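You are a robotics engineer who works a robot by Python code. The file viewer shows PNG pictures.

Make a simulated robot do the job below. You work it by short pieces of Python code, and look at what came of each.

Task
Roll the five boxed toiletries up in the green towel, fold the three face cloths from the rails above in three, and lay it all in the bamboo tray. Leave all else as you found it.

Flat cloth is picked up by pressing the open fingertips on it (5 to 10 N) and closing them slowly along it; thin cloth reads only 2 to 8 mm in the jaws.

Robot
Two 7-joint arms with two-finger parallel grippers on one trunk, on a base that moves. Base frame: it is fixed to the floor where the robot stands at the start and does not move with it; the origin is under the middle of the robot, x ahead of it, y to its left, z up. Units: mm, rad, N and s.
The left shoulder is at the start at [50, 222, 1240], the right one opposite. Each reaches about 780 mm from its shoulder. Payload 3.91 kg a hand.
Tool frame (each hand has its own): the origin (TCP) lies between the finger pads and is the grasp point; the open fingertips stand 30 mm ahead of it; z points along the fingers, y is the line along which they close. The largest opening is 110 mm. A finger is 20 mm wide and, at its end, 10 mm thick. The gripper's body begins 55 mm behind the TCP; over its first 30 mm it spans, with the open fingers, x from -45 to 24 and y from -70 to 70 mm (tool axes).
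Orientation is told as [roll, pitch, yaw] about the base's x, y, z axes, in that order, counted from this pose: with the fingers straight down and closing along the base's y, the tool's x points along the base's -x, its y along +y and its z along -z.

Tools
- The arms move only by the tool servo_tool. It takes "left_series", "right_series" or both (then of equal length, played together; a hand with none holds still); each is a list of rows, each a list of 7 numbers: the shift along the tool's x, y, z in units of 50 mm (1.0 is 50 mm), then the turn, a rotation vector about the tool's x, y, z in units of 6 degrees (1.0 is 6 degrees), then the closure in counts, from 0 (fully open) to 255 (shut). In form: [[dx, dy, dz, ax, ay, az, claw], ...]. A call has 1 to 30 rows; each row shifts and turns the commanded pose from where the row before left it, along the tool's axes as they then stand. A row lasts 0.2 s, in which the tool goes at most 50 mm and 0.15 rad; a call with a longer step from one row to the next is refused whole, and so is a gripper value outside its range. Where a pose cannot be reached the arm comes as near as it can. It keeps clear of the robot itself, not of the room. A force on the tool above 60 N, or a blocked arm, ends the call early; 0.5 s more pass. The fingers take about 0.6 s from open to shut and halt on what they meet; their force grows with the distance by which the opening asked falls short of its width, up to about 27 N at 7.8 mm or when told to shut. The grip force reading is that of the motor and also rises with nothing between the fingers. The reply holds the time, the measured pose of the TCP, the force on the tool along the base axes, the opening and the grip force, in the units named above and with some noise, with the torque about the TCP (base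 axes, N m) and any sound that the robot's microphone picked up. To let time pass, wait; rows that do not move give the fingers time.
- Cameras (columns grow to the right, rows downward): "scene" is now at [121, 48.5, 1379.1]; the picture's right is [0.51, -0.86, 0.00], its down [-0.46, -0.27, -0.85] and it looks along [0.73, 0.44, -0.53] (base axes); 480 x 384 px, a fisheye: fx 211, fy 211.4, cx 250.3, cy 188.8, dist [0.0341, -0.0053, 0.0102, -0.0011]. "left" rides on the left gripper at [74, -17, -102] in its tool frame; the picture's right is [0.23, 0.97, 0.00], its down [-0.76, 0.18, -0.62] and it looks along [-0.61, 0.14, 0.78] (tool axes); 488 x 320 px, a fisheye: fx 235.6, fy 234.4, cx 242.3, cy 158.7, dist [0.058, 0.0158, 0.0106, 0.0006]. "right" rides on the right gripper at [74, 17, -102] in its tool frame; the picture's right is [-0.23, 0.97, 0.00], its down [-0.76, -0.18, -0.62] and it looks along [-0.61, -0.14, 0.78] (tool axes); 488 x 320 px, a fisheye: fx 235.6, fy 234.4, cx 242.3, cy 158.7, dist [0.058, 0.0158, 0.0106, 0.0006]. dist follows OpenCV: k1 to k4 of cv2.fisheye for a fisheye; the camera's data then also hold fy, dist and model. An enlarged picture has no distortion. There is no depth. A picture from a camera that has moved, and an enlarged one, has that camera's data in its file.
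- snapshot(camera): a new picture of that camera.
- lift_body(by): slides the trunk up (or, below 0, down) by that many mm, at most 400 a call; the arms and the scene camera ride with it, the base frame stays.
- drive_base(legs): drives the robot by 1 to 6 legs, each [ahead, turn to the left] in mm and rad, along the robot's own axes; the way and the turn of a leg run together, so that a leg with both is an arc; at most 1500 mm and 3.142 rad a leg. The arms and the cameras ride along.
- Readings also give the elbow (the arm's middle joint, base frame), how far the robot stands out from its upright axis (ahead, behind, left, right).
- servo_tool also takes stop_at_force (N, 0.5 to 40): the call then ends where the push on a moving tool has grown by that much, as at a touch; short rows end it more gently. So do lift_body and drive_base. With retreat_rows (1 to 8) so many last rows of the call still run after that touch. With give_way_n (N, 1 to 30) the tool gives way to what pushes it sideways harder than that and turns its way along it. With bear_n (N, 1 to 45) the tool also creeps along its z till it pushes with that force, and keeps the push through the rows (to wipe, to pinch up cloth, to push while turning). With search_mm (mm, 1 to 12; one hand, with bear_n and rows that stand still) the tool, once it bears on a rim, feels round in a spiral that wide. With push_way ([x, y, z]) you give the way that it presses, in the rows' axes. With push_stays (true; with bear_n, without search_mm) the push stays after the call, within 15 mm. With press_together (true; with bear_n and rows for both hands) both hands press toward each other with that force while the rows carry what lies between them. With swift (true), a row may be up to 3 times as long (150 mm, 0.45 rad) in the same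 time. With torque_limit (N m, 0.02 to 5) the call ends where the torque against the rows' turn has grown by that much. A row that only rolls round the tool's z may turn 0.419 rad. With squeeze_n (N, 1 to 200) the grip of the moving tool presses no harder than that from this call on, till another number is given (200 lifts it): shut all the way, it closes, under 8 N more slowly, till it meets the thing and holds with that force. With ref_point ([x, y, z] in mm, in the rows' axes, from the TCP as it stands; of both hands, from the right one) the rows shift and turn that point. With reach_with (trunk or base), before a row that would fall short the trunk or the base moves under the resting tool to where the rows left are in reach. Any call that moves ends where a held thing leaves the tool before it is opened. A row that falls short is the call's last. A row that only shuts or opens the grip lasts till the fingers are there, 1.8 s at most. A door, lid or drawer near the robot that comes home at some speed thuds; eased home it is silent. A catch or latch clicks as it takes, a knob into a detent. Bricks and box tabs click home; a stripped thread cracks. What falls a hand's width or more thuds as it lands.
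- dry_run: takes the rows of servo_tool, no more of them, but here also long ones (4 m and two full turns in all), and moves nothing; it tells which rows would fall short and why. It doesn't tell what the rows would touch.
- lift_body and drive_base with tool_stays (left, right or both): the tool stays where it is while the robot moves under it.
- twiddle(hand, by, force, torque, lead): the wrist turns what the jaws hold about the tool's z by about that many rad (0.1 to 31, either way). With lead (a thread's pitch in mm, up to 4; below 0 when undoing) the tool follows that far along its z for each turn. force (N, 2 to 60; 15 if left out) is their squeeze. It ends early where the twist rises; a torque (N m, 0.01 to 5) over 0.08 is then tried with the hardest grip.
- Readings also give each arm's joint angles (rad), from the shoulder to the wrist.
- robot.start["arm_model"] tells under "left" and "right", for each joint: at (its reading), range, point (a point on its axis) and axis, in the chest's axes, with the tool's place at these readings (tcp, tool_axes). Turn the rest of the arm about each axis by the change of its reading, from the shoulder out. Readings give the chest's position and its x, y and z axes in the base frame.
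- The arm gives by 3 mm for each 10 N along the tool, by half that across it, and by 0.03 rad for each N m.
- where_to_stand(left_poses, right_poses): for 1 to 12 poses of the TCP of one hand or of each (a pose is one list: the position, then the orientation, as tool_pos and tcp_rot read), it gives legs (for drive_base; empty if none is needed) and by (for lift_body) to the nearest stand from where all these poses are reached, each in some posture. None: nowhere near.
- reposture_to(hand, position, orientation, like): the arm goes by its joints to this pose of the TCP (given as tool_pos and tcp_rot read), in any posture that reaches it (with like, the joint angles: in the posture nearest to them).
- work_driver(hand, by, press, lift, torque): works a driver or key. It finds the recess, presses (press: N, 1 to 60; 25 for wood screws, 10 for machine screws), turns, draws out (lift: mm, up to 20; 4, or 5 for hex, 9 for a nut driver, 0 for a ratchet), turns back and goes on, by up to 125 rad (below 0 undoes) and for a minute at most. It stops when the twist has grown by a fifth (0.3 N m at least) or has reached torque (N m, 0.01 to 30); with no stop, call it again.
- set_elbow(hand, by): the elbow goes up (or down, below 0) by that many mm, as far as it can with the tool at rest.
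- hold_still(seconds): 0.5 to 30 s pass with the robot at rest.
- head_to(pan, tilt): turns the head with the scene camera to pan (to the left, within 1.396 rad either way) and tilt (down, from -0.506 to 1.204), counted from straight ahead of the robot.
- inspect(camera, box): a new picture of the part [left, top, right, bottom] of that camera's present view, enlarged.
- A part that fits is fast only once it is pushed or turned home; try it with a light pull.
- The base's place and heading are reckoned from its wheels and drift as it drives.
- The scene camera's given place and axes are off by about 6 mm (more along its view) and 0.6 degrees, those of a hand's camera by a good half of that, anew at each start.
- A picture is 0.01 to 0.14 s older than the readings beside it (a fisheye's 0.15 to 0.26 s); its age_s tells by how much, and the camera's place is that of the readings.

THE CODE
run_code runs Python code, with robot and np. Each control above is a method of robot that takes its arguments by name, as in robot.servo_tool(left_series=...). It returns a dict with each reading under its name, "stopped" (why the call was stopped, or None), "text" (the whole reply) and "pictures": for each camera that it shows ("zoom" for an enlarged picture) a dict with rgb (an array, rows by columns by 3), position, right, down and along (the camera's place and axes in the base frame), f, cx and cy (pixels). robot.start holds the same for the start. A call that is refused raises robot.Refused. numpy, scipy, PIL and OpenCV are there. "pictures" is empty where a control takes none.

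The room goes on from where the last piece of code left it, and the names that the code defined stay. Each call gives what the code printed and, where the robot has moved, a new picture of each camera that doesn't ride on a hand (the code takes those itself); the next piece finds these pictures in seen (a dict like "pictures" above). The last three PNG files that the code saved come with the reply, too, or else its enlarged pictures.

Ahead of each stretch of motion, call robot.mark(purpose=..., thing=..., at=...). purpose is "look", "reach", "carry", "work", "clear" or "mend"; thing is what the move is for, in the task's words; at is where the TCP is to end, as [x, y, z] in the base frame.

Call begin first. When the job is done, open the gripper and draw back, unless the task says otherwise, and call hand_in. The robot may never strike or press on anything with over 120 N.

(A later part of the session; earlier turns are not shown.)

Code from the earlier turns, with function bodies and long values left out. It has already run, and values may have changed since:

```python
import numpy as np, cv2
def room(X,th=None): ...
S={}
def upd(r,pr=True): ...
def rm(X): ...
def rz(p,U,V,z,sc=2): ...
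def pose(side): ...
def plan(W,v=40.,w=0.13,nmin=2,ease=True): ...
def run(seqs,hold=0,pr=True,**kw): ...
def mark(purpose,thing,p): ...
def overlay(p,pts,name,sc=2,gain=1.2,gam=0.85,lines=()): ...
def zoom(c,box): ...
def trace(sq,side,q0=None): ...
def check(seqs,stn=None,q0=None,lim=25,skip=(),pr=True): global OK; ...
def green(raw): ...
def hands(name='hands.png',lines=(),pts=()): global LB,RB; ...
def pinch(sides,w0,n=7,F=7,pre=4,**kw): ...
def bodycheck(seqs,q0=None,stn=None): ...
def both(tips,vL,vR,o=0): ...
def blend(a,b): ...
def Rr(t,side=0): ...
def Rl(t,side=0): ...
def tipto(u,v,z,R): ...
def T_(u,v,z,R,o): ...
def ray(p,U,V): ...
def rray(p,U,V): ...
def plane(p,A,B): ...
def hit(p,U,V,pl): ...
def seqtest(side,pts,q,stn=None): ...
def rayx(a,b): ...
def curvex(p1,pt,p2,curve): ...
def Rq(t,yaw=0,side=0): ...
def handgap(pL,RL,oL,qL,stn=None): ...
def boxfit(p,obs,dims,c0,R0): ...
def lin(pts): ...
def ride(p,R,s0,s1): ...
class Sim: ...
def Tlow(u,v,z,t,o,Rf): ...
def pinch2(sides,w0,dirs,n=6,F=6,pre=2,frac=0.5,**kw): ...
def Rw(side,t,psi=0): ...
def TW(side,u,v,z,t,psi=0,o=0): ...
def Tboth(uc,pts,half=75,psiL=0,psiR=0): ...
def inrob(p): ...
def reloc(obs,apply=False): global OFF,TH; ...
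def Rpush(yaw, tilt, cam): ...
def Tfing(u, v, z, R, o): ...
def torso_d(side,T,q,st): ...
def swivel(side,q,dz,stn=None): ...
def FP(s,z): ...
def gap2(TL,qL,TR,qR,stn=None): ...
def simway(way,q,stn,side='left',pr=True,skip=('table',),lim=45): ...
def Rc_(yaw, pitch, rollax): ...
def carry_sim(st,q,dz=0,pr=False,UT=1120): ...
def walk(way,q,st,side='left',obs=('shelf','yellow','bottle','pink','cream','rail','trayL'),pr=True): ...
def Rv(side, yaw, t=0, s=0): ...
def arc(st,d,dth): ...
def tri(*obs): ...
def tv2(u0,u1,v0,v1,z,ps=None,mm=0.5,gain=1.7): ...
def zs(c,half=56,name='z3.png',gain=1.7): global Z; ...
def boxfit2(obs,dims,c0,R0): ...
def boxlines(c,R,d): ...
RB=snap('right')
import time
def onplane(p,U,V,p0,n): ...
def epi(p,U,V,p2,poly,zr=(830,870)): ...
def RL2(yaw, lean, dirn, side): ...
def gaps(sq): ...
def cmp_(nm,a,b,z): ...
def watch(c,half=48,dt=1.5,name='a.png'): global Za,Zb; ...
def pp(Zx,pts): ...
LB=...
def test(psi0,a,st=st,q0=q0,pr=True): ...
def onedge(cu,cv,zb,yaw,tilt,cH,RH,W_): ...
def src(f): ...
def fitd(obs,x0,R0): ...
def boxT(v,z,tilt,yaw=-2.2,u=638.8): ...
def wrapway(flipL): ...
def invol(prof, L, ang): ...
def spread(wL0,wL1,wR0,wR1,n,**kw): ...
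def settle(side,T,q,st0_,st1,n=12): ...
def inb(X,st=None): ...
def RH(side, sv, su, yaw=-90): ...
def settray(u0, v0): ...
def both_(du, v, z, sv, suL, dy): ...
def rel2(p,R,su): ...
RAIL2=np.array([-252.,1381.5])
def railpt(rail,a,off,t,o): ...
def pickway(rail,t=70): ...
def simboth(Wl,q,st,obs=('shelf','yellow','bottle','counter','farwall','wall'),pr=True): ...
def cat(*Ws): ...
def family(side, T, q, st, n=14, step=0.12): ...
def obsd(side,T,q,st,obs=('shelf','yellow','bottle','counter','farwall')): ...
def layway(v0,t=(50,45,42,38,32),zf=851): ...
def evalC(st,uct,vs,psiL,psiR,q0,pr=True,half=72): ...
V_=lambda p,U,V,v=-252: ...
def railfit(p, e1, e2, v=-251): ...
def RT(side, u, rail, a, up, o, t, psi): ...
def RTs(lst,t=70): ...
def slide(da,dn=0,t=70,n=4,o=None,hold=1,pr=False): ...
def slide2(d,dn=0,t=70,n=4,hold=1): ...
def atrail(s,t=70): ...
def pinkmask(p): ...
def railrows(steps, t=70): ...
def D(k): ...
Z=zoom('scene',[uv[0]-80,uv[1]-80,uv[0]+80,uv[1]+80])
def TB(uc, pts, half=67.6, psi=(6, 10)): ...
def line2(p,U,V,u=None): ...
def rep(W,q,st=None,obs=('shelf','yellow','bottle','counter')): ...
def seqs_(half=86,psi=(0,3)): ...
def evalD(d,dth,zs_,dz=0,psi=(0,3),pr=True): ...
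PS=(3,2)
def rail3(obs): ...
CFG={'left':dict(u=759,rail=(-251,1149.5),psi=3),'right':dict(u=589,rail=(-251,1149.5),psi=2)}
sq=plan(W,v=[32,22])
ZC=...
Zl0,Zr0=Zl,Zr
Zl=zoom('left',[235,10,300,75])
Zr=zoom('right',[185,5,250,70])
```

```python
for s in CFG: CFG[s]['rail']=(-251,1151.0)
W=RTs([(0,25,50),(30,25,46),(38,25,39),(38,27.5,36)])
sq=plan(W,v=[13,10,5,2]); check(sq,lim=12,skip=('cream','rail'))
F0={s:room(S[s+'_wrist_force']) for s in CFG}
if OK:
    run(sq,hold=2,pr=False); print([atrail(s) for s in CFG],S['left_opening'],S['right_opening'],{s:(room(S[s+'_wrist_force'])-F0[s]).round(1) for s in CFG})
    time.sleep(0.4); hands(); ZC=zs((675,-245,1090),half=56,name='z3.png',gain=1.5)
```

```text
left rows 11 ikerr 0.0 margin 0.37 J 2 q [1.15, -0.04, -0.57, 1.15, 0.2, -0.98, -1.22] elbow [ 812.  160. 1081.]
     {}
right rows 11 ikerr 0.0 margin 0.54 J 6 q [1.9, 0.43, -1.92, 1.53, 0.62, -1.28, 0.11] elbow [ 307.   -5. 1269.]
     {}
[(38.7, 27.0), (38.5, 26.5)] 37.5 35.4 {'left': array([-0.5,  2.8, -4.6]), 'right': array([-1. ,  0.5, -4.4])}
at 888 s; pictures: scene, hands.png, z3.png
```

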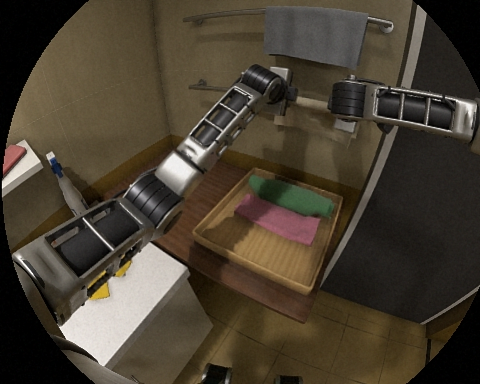

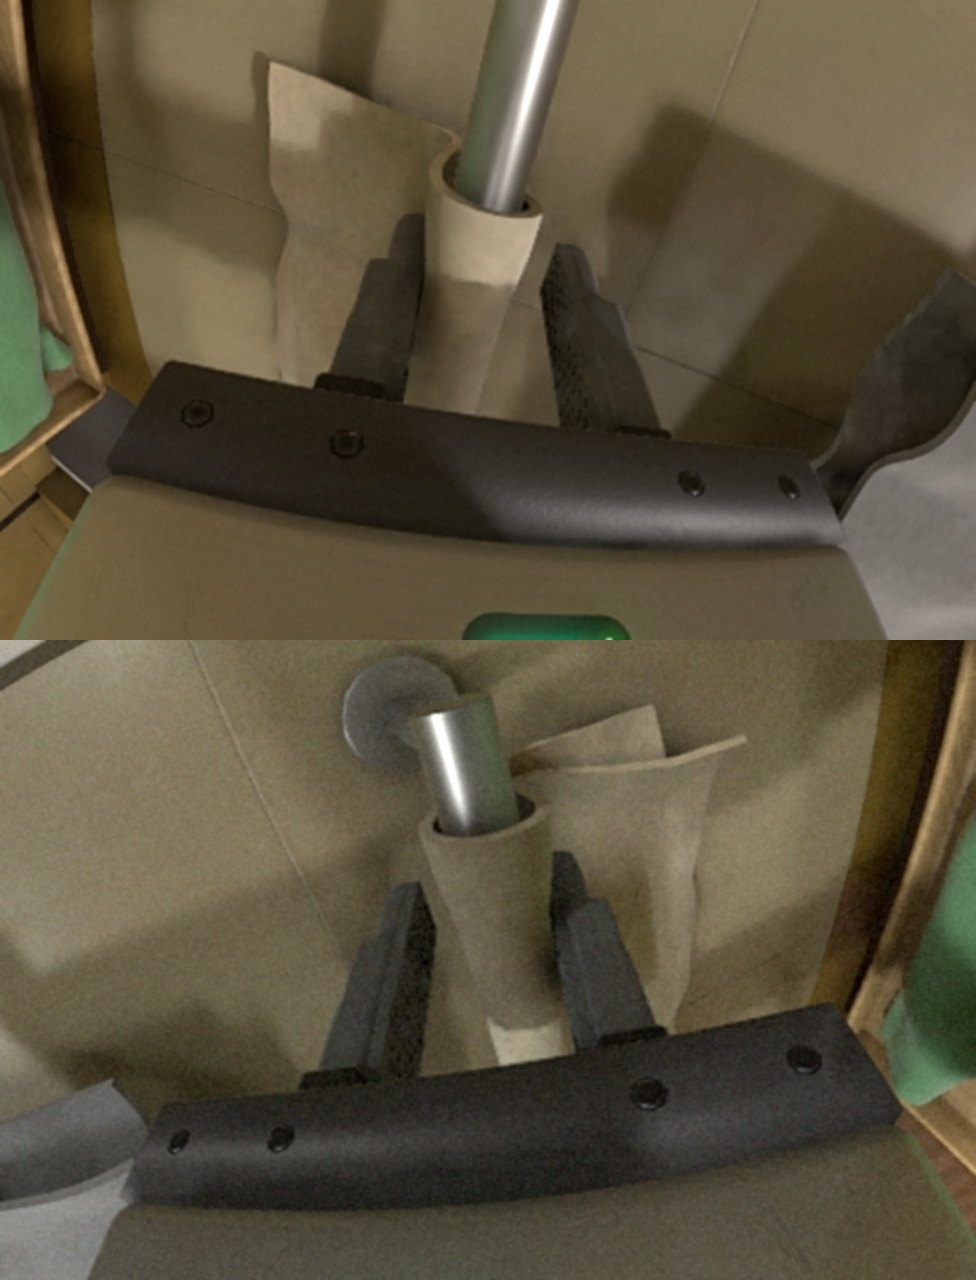

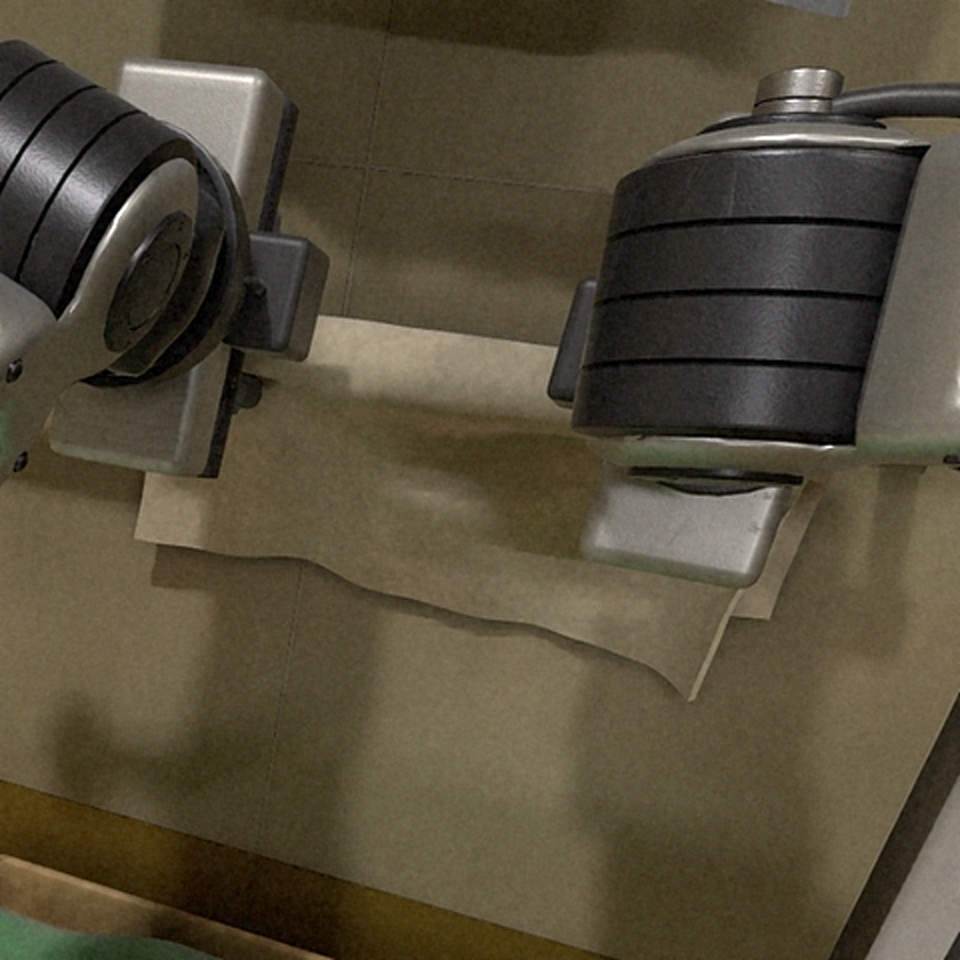

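```python
fl=tri((LB,271,63),(ZC,135,539)); fr=tri((RB,745,98),(ZC,692,699)); br=tri((RB,653,65),(ZC,770,619)); print(fl,fr,br)
for f in(fl,fr): print('A',16.5+38+np.hypot(f[0][1]+285,f[0][2]-1128.6)+2)
print('B',16.5+12+np.hypot(br[0][1]+262,br[0][2]-1150)+4)
```

```text
(array([ 801.5, -291.5, 1053.2]), np.float64(0.5)) (array([ 566.4, -289.9, 1037.2]), np.float64(1.6)) (array([ 550.6, -304.4, 1067.8]), np.float64(1.4))
A 132.17965380470486
A 148.0312514936837
B 124.99108065105524
at 888 s; pictures: none, as the robot has not moved
```

```python
steps=[(-2.5,0.8,36)]+[(-5.4,0,36)]*5+[(-3.5,0,36),(0,0,36)]
sq=railrows(steps); check(sq,lim=10,skip=('cream','rail'),pr=False)
if OK:
    mark('work','cream face cloth',sq['left'][-1][0])
    run(sq,pr=False); print([atrail(s) for s in CFG],S['left_opening'],S['right_opening'],{s:(room(S[s+'_wrist_force'])-F0[s]).round(1) for s in CFG})
    time.sleep(0.6); hands(); ZC=zs((675,-245,1090),half=56,name='z3.png',gain=1.5)
```

```text
[(7.0, 27.0), (6.3, 26.9)] 37.8 35.9 {'left': array([ 0.2, -2.3, -6.2]), 'right': array([ 0. , -2.2, -6.7])}
at 891 s; pictures: scene, hands.png, z3.png
```

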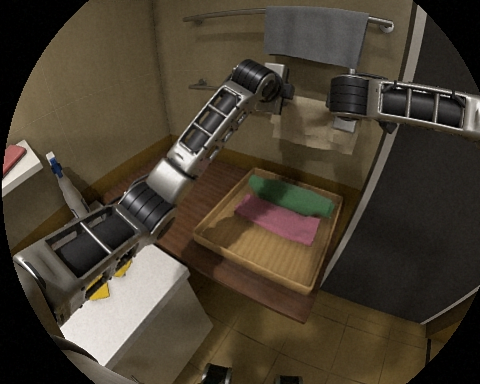

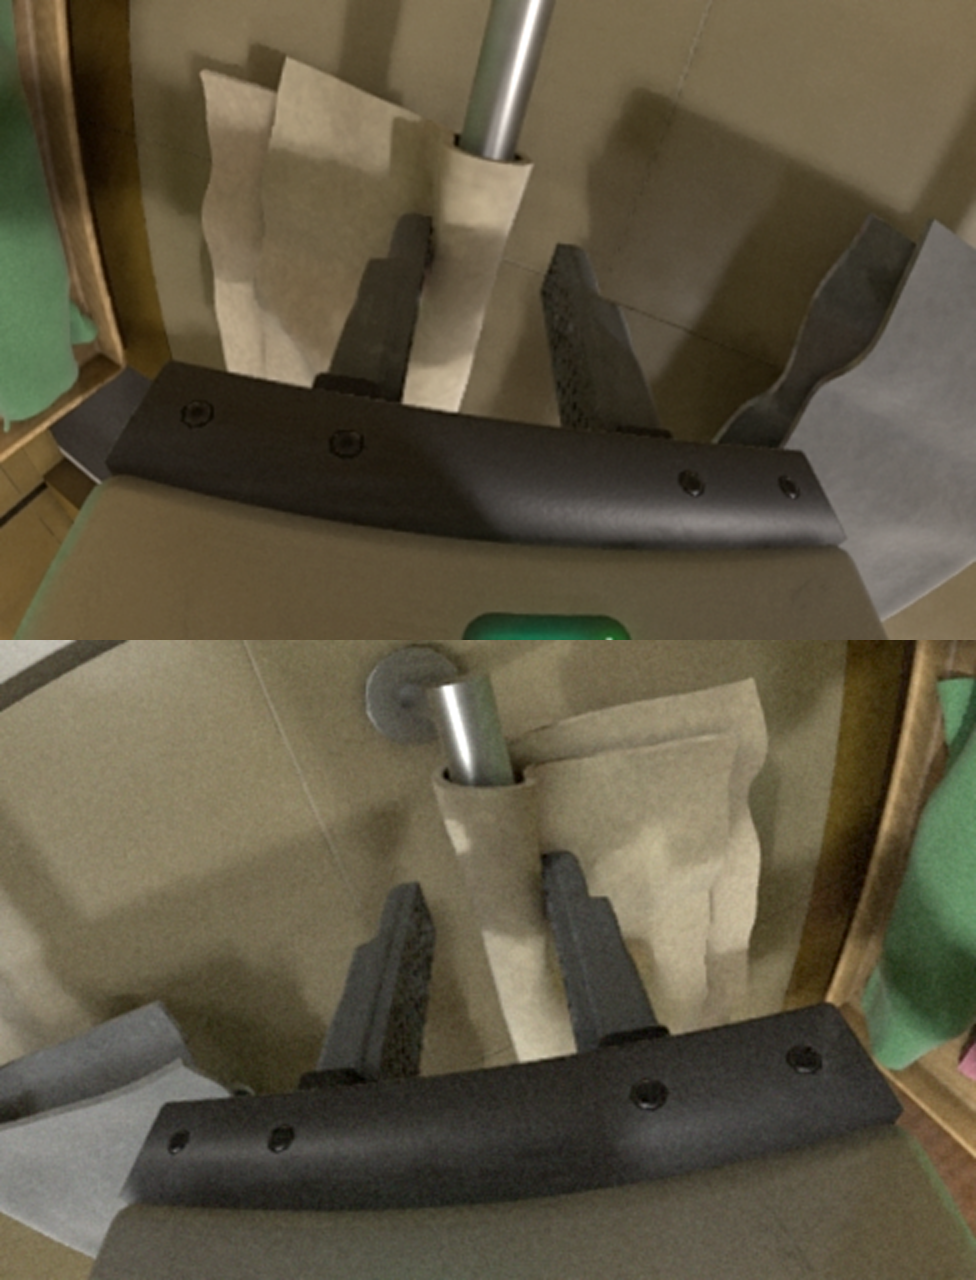

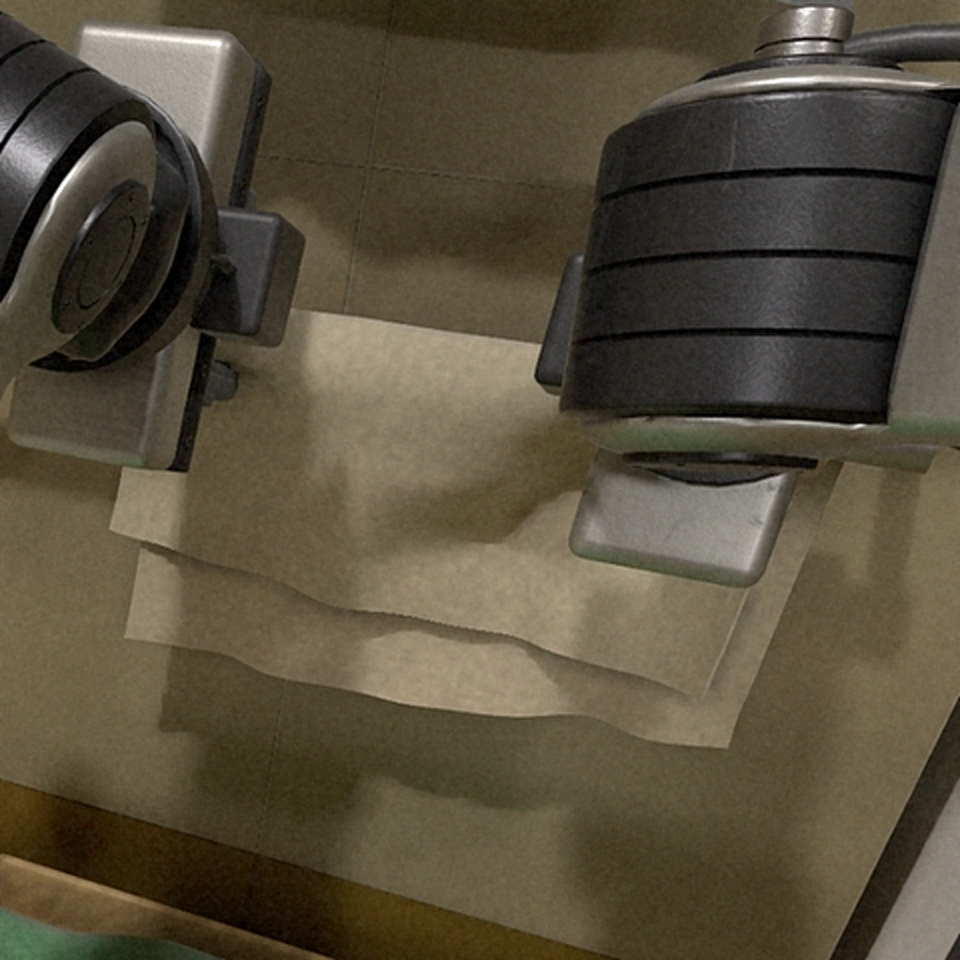

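```python
fl=tri((LB,286,57),(ZC,108,528)); fr=tri((RB,728,96),(ZC,706,696)); bl=tri((LB,201,71),(ZC,124,638)); br=tri((RB,752,38),(ZC,729,748)); print(fl,fr,bl,br)
for f,b in((fl,bl),(fr,br)):
    A_=16.5+7+np.hypot(f[0][1]+256,f[0][2]-1139.5)+2; B_=16.5+12.8+np.hypot(b[0][1]+262,b[0][2]-1151)+1; print('A',round(A_),'B',round(B_),'L',round(A_+B_))
```

```text
(array([ 803.9, -265.9, 1066.4]), np.float64(0.5)) (array([ 564.1, -261.1, 1053.9]), np.float64(0.1)) (array([ 792.7, -267.2, 1019.1]), np.float64(0.9)) (array([ 548.9, -272.2, 1030. ]), np.float64(1.5))
A 99 B 162 L 262
A 111 B 152 L 263
at 891 s; pictures: none, as the robot has not moved
```

```python
dL,dR=8.0,15.0
steps=[(0,0,0),(0,0,0)]+[(0,-2.5,0)]*4+[(0,-2.5,0),(0,-3.3,27),(0,0,27)]+[(D(1/3),0,27)]*3+[(0,0,0),(0,0,0),(0,2,0),(0,2,0),(0,1.8,0),(0,0,0)]
sq=railrows(steps); check(sq,lim=10,skip=('cream','rail'),pr=False)
if OK:
    run(sq,pr=False,squeeze_n=8); print([atrail(s) for s in CFG],S['left_opening'],S['right_opening'],{s:(room(S[s+'_wrist_force'])-F0[s]).round(1) for s in CFG},{s:S[s+'_gripper_force'] for s in CFG})
    time.sleep(0.6); hands(); ZC=zs((675,-245,1090),half=56,name='z3.png',gain=1.5)
```

```text
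[(12.3, 9.7), (18.6, 11.9)] 20.2 20.8 {'left': array([-1.2,  1.5,  0.3]), 'right': array([-1.7,  0.4,  1.8])} {'left': 5.1, 'right': 6.2}
at 901 s; pictures: scene, hands.png, z3.png
```

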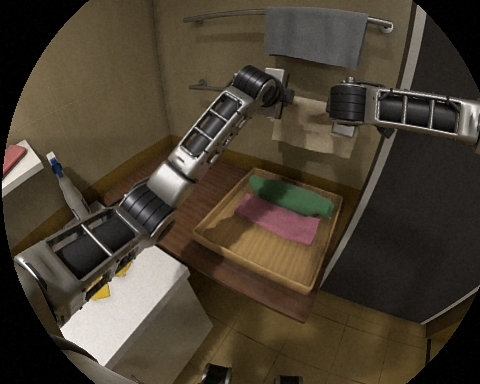

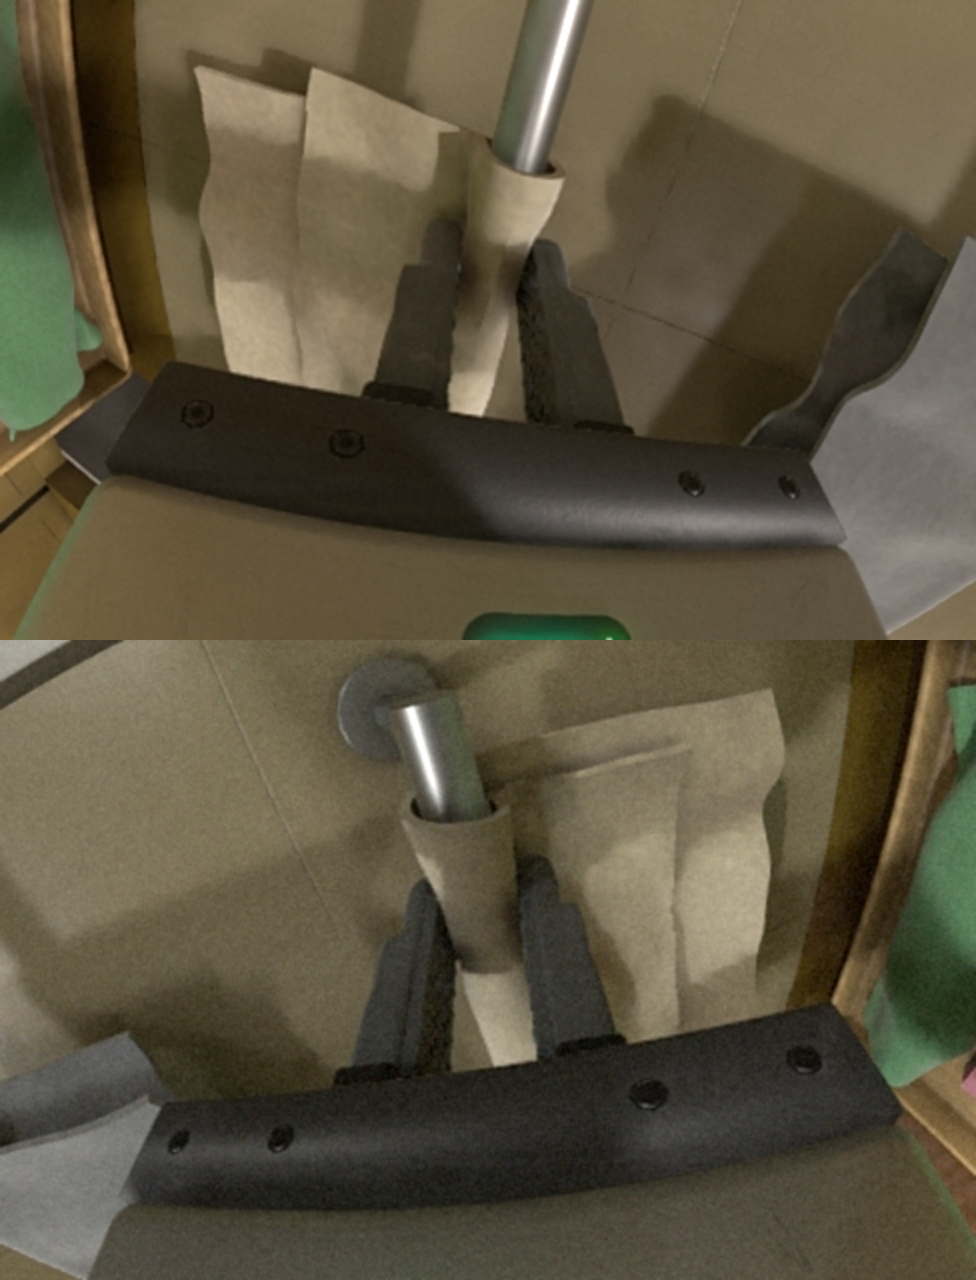

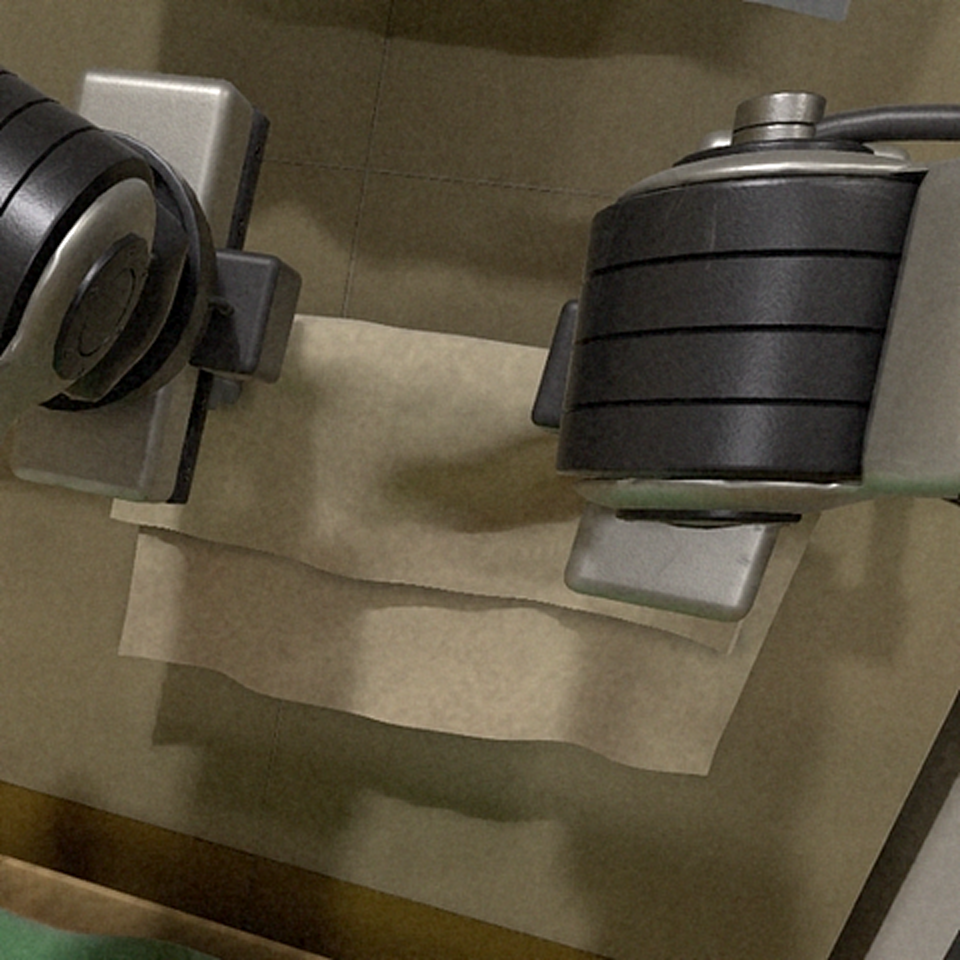

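```python
fl=tri((LB,312,68),(ZC,110,517)); fr=tri((RB,690,107),(ZC,729,654)); bl=tri((LB,195,66),(ZC,119,655)); br=tri((RB,771,49),(ZC,707,775)); print(fl,fr,bl,br)
for f,b,a in((fl,bl,12.3),(fr,br,18.6)):
    tv,tz=-251-0.94*a+3.4,1151-0.34*a-9.4
    A_=16.5+a+np.hypot(f[0][1]-tv+2,f[0][2]-tz)+2; B_=16.5+12.8+np.hypot(b[0][1]+262,b[0][2]-1151)+1; print('A',round(A_),'B',round(B_),'L',round(A_+B_))
```

```text
(array([ 802.3, -262.9, 1073.2]), np.float64(0.1)) (array([ 560.4, -261.3, 1070.6]), np.float64(1.3)) (array([ 794.7, -265.6, 1011.4]), np.float64(0.1)) (array([ 551.9, -274.5, 1016.6]), np.float64(1.6))
A 95 B 170 L 265
A 102 B 165 L 267
at 901 s; pictures: none, as the robot has not moved
```

```python
dL,dR=-5.0,-10.5
steps=[(0,2.5,0),(0,3.3,27),(D(0.2),0,27),(D(0.4),0,27),(D(0.4),0,27),(0,0,0),(0,0,0),(0,-2,0),(0,-2,0),(-1,-1.8,0)]+[(-3,0,0)]*7+[(-2,0,0)]
sq=railrows(steps); check(sq,lim=10,skip=('cream','rail'),pr=False)
if OK:
    mark('carry','cream face cloth',sq['left'][-1][0])
    run(sq,pr=False); print([atrail(s) for s in CFG],S['left_opening'],S['right_opening'],{s:S[s+'_gripper_force'] for s in CFG})
    time.sleep(0.4); hands(); ZC=zs((675,-245,1090),half=56,name='z3.png',gain=1.5)
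```

```text
[(-15.6, 2.0), (-14.4, 2.9)] 4.3 4.3 {'left': 9.0, 'right': 9.2}
at 911 s; pictures: scene, hands.png, z3.png
```

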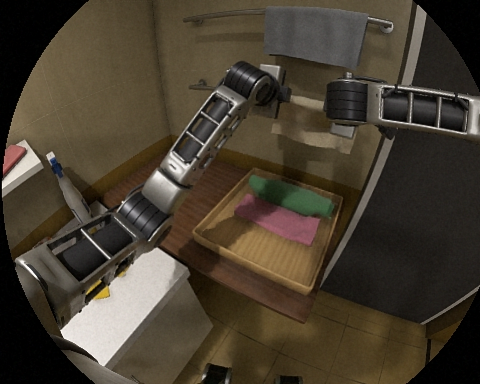

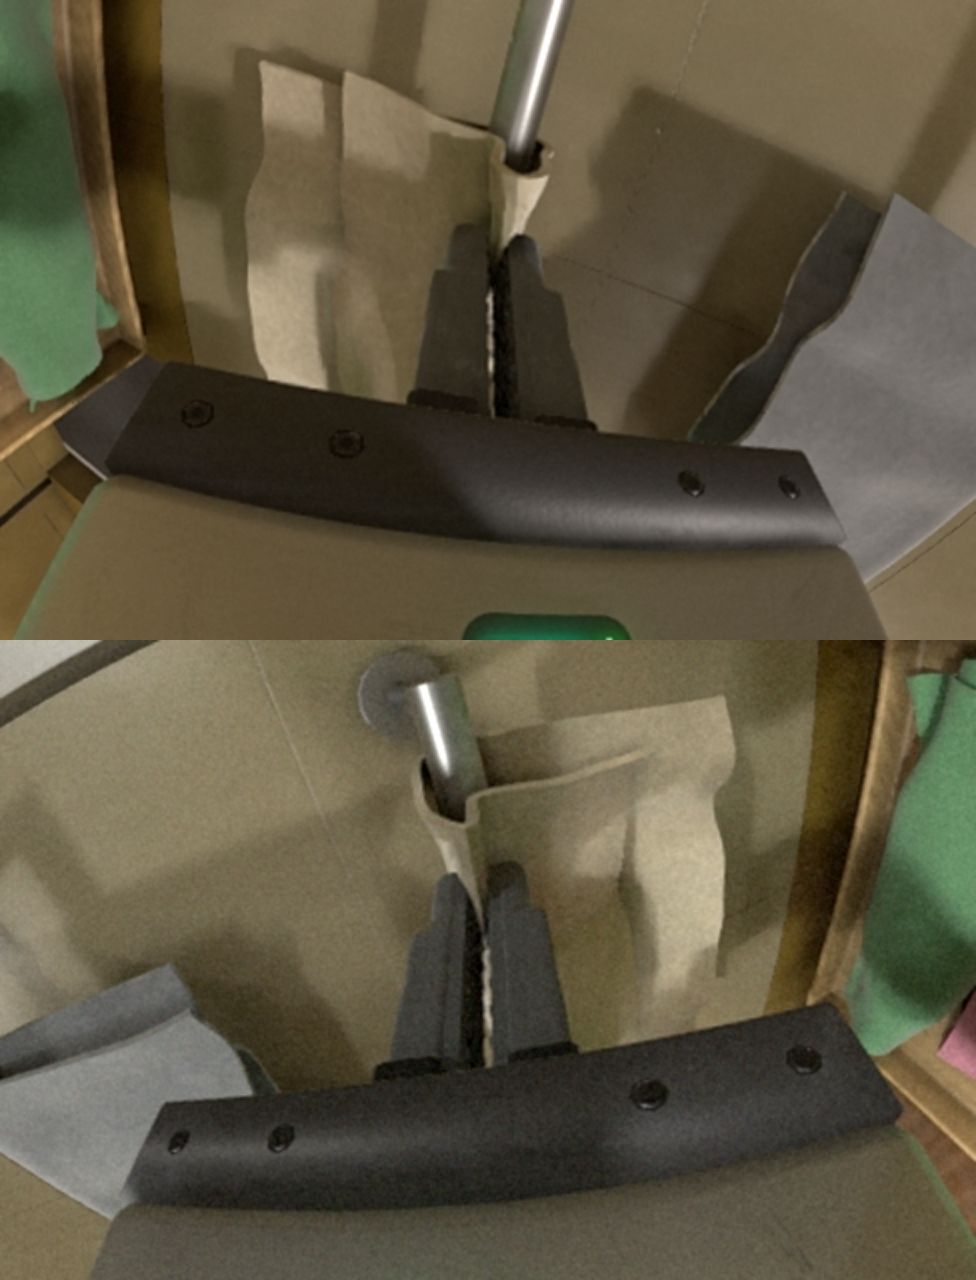

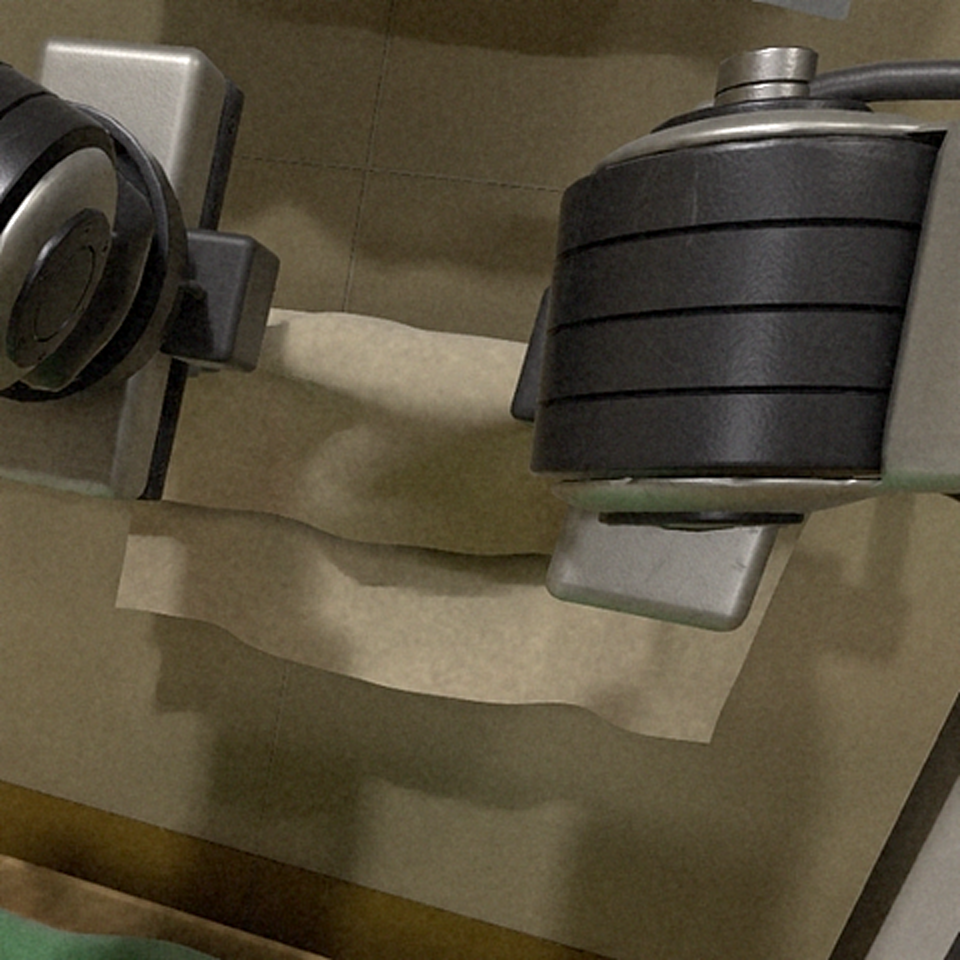

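```python
HF=84.6
W=cat(TB(674,[(-200,1165,70,0),(-130,1165,67,0)],HF,PS),TB(684,[(-70,1130,60,0)],HF,PS),TB(700,[(28,1008,42,0)],HF,PS))
sq=plan(W,v=[14,18,20,22]); check(sq,lim=45,skip=('cream','rail')); bodycheck(sq); print(gaps(sq))
# the whole lay-down, for reach
W2=cat(W,TB(700,[(20,985,40,0),(-10,965,38,0),(-48,920,36,0),(-35,888,32,0),(-12,866,25,0),(0,854,20,0),(6,858,20,40),(8,900,22,46),(-20,1000,45,50)],HF,PS))
ok1=OK; check(plan(W2,v=20),lim=25,skip=('cream','rail','table'))
```

```text
left rows 19 ikerr 0.0 margin 0.11 J 6 q [0.51, 0.39, -0.44, 2.37, 0.42, -1.89, -1.13] elbow [890. 321. 951.]
     {('elbow', 'yellow'): (16.2, 18)}
right rows 19 ikerr 0.0 margin 0.13 J 6 q [1.73, 0.17, -1.74, 2.18, 1.06, -1.85, 0.73] elbow [ 390.   -6. 1228.]
     {}
  torso left {}
  torso right {}
(72, 'wrist', 'wrist')
left rows 35 ikerr 0.0 margin 0.11 J 6 q [0.54, 0.36, -0.49, 2.22, 0.36, -1.73, -1.16] elbow [883. 309. 952.]
     {('elbow', 'yellow'): (14.0, 17), ('fing', 'trayL'): (13.0, 27), ('tip', 'trayL'): (16.1, 27)}
right rows 35 ikerr 0.0 margin 0.1 J 6 q [1.74, 0.23, -1.82, 2.11, 0.96, -1.75, 0.63] elbow [ 370.  -10. 1230.]
     {('fing', 'trayL'): (13.2, 27), ('tip', 'trayL'): (16.2, 27)}
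at 911 s; pictures: none, as the robot has not moved
```

```python
qL=np.array(S['left_joint angles']); qR=np.array(S['right_joint angles']); print(rm(S['left_elbow']))
W3=cat(W2,Tboth(712,[(-100,1200,60,50)]+pickway(RAIL2,78),85,*PS),TB(701,[(-60,1200,55,0),(-20,1040,40,0),(-90,945,35,0),(-45,875,25,0),(-40,960,30,50)],85,PS))
for dz in(40,60,80):
    q0={'left':swivel('left',qL,dz),'right':qR}; print('dz',dz)
    check({'left':plan(W2,v=20)['left']},q0=q0,lim=70,skip=('cream','rail','table','trayL','trayN','trayF','trayR','wall','grey'))
```

```text
[ 830.07  179.46 1050.  ]
dz 40
left rows 35 ikerr 0.0 margin 0.13 J 4 q [0.8, 0.65, -0.81, 2.22, 0.56, -1.56, -0.82] elbow [ 961.  311. 1024.]
     {('elbow', 'shelf'): (60.4, 10), ('elbow', 'yellow'): (51.4, 26)}
dz 60
left rows 35 ikerr 0.0 margin 0.13 J 4 q [0.93, 0.73, -0.97, 2.22, 0.62, -1.48, -0.71] elbow [ 980.  310. 1055.]
     {('elbow', 'shelf'): (23.6, 12), ('fore', 'shelf'): (44.2, 13)}
dz 80
left rows 35 ikerr 0.0 margin 0.13 J 4 q [1.07, 0.79, -1.12, 2.22, 0.66, -1.41, -0.61] elbow [ 993.  308. 1085.]
     {('elbow', 'shelf'): (-9.5, 12), ('fore', 'shelf'): (23.9, 14), ('upper', 'shelf'): (60.3, 15)}
at 911 s; pictures: none, as the robot has not moved
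```

```python
mark('carry','cream face cloth',W['left'][-1][0])
upd(robot.set_elbow(hand='left',by=35),False); print(rm(S['left_elbow']),np.round(S['left_joint angles'],2))
sq=plan(W,v=[14,18,20,22]); check(sq,lim=70,skip=('cream','rail','grey','wall'))
if OK:
    run(sq,hold=1,squeeze_n=18); time.sleep(1.5); hands(); zs((700,10,930),half=80,name='z3.png',gain=1.6)
```

```text
[ 876.56  184.42 1086.  ] [ 1.18  0.21 -0.82  1.47  0.33 -1.11 -0.96]
left rows 19 ikerr 0.0 margin 0.14 J 4 q [0.74, 0.69, -0.73, 2.37, 0.63, -1.7, -0.8] elbow [ 967.  327. 1020.]
     {}
right rows 19 ikerr 0.0 margin 0.13 J 6 q [1.73, 0.17, -1.74, 2.18, 1.06, -1.85, 0.73] elbow [ 390.   -6. 1228.]
     {}
t=916.8 stopped=None base=[159.0, 616.8, -0.613] chest z=1186.1
left: p=[ 783.51   48.49 1029.8 ] z=[0.05, -0.67, -0.74] y=[0.0, -0.74, 0.67] F=[-1.97 -1.91  1.1 ] open=4.1 gf=15.2 elbow=[ 968.  330. 1022.]
     q=[0.74, 0.7, -0.74, 2.37, 0.64, -1.69, -0.79]
right: p=[ 613.53   49.54 1031.8 ] z=[0.04, -0.67, -0.74] y=[-0.0, 0.74, -0.67] F=[ 2.38 -0.96 -2.6 ] open=4.3 gf=16.2 elbow=[ 398.    8. 1280.]
     q=[1.91, 0.13, -1.86, 2.19, 1.18, -1.68, 0.82]
  | left joints allow a turn about the tool's z of: [2.618, -2.793] | right joints allow a turn about the tool's z of: [2.269, -3.84] | stops so far: 3
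   err {'left': [0.5, 0.4, -0.5], 'right': [-0.8, 1.5, 1.5]}
at 920 s; pictures: scene, hands.png, z3.png
```

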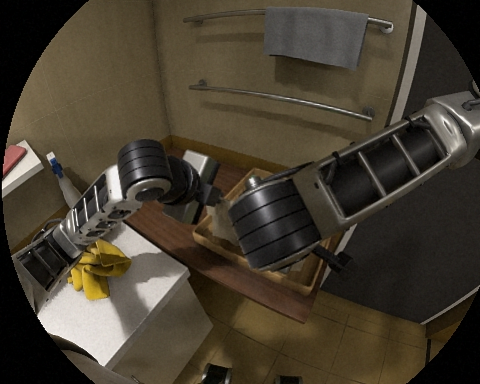

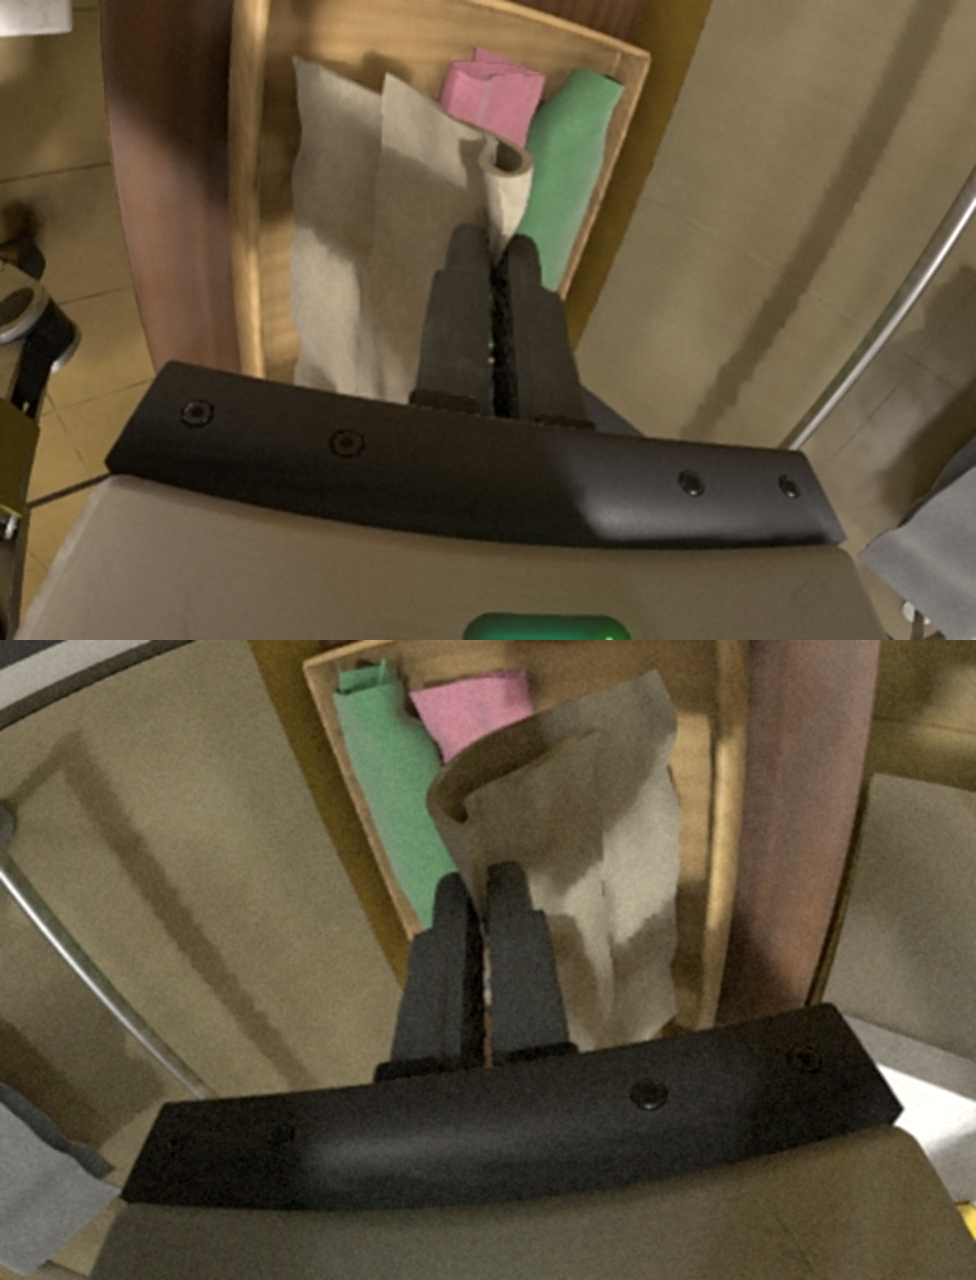

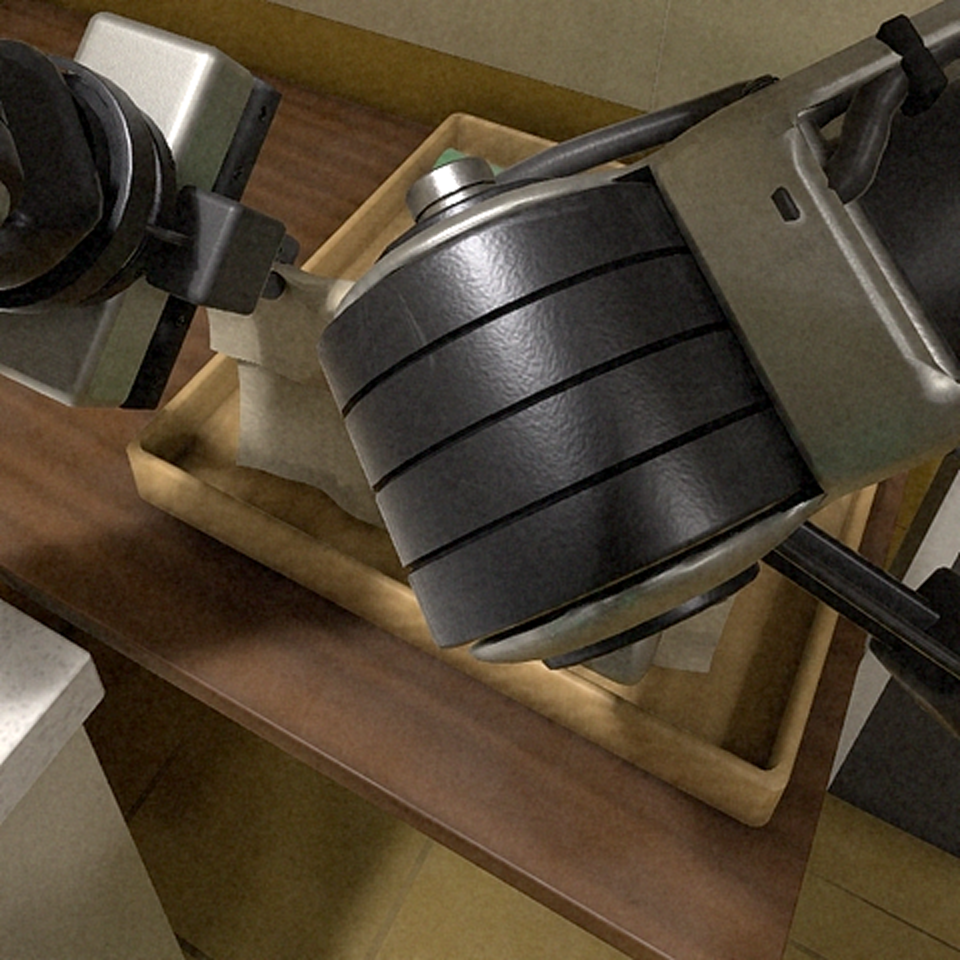

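```python
print('long L',tri((LB,295,57),(Z,237,463)),'short L',tri((LB,386,73),(Z,211,349)),'long R',tri((RB,656,29),(Z,709,671)))
for s in CFG:
    p,R=pose(s); print(s,(p+30*R[:,2]).round(1))
print('pink near',[rz(LB,U,V,848).round(0).tolist() for U,V in[(448,68),(442,100)]],[rz(RB,U,V,848).round(0).tolist() for U,V in[(526,32),(533,68)]])
```

```text
long L (array([819.6,  34.4, 861.9]), np.float64(1.1)) short L (array([826. ,  30.4, 939.2]), np.float64(0.1)) long R (array([576.2,  23.4, 860. ]), np.float64(1.3))
left [ 785.1   28.5 1007.5]
right [ 614.6   29.5 1009.5]
pink near [[818.0, -74.0, 848.0], [796.0, -74.0, 848.0]] [[575.0, -66.0, 848.0], [599.0, -66.0, 848.0]]
at 920 s; pictures: none, as the robot has not moved
```

```python
lay=[(25,986,41,0),(-6,968,39,0),(-52,915,36,0)]
lay2=[(-48,899,35,0),(-31,880,31,0),(-9,864,26,0),(3,855,22,0)]
sq=plan(TB(701,lay,HF,PS),v=10); check(plan(TB(701,lay+lay2,HF,PS),v=10),lim=50,skip=('cream','table'))
if OK:
    mark('work','cream face cloth',TB(701,lay2,HF,PS)['left'][-1][0]); run(sq,pr=False); print({s:(S[s+'_opening'],S[s+'_gripper_force']) for s in CFG})
    time.sleep(0.3); hands(); zs((700,-20,870),half=66,name='z3.png',gain=1.6)
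```

```text
left rows 23 ikerr 0.0 margin 0.14 J 4 q [0.68, 0.57, -0.92, 1.92, 0.62, -1.57, -0.93] elbow [935. 315. 992.]
     {('elbow', 'yellow'): (44.8, 22), ('car', 'trayL'): (45.2, 20), ('fing', 'trayL'): (27.7, 22), ('bar', 'trayL'): (47.5, 20), ('tip', 'trayL'): (40.5, 22)}
right rows 23 ikerr 0.0 margin 0.33 J 6 q [1.61, 0.23, -2.05, 1.91, 1.07, -1.28, 0.6] elbow [ 370.  -13. 1187.]
     {('car', 'trayL'): (45.4, 20), ('fing', 'trayL'): (27.7, 22), ('bar', 'trayL'): (48.0, 20), ('tip', 'trayL'): (40.6, 22)}
{'left': (4.1, 15.7), 'right': (4.3, 16.0)}
at 923 s; pictures: scene, hands.png, z3.png
```

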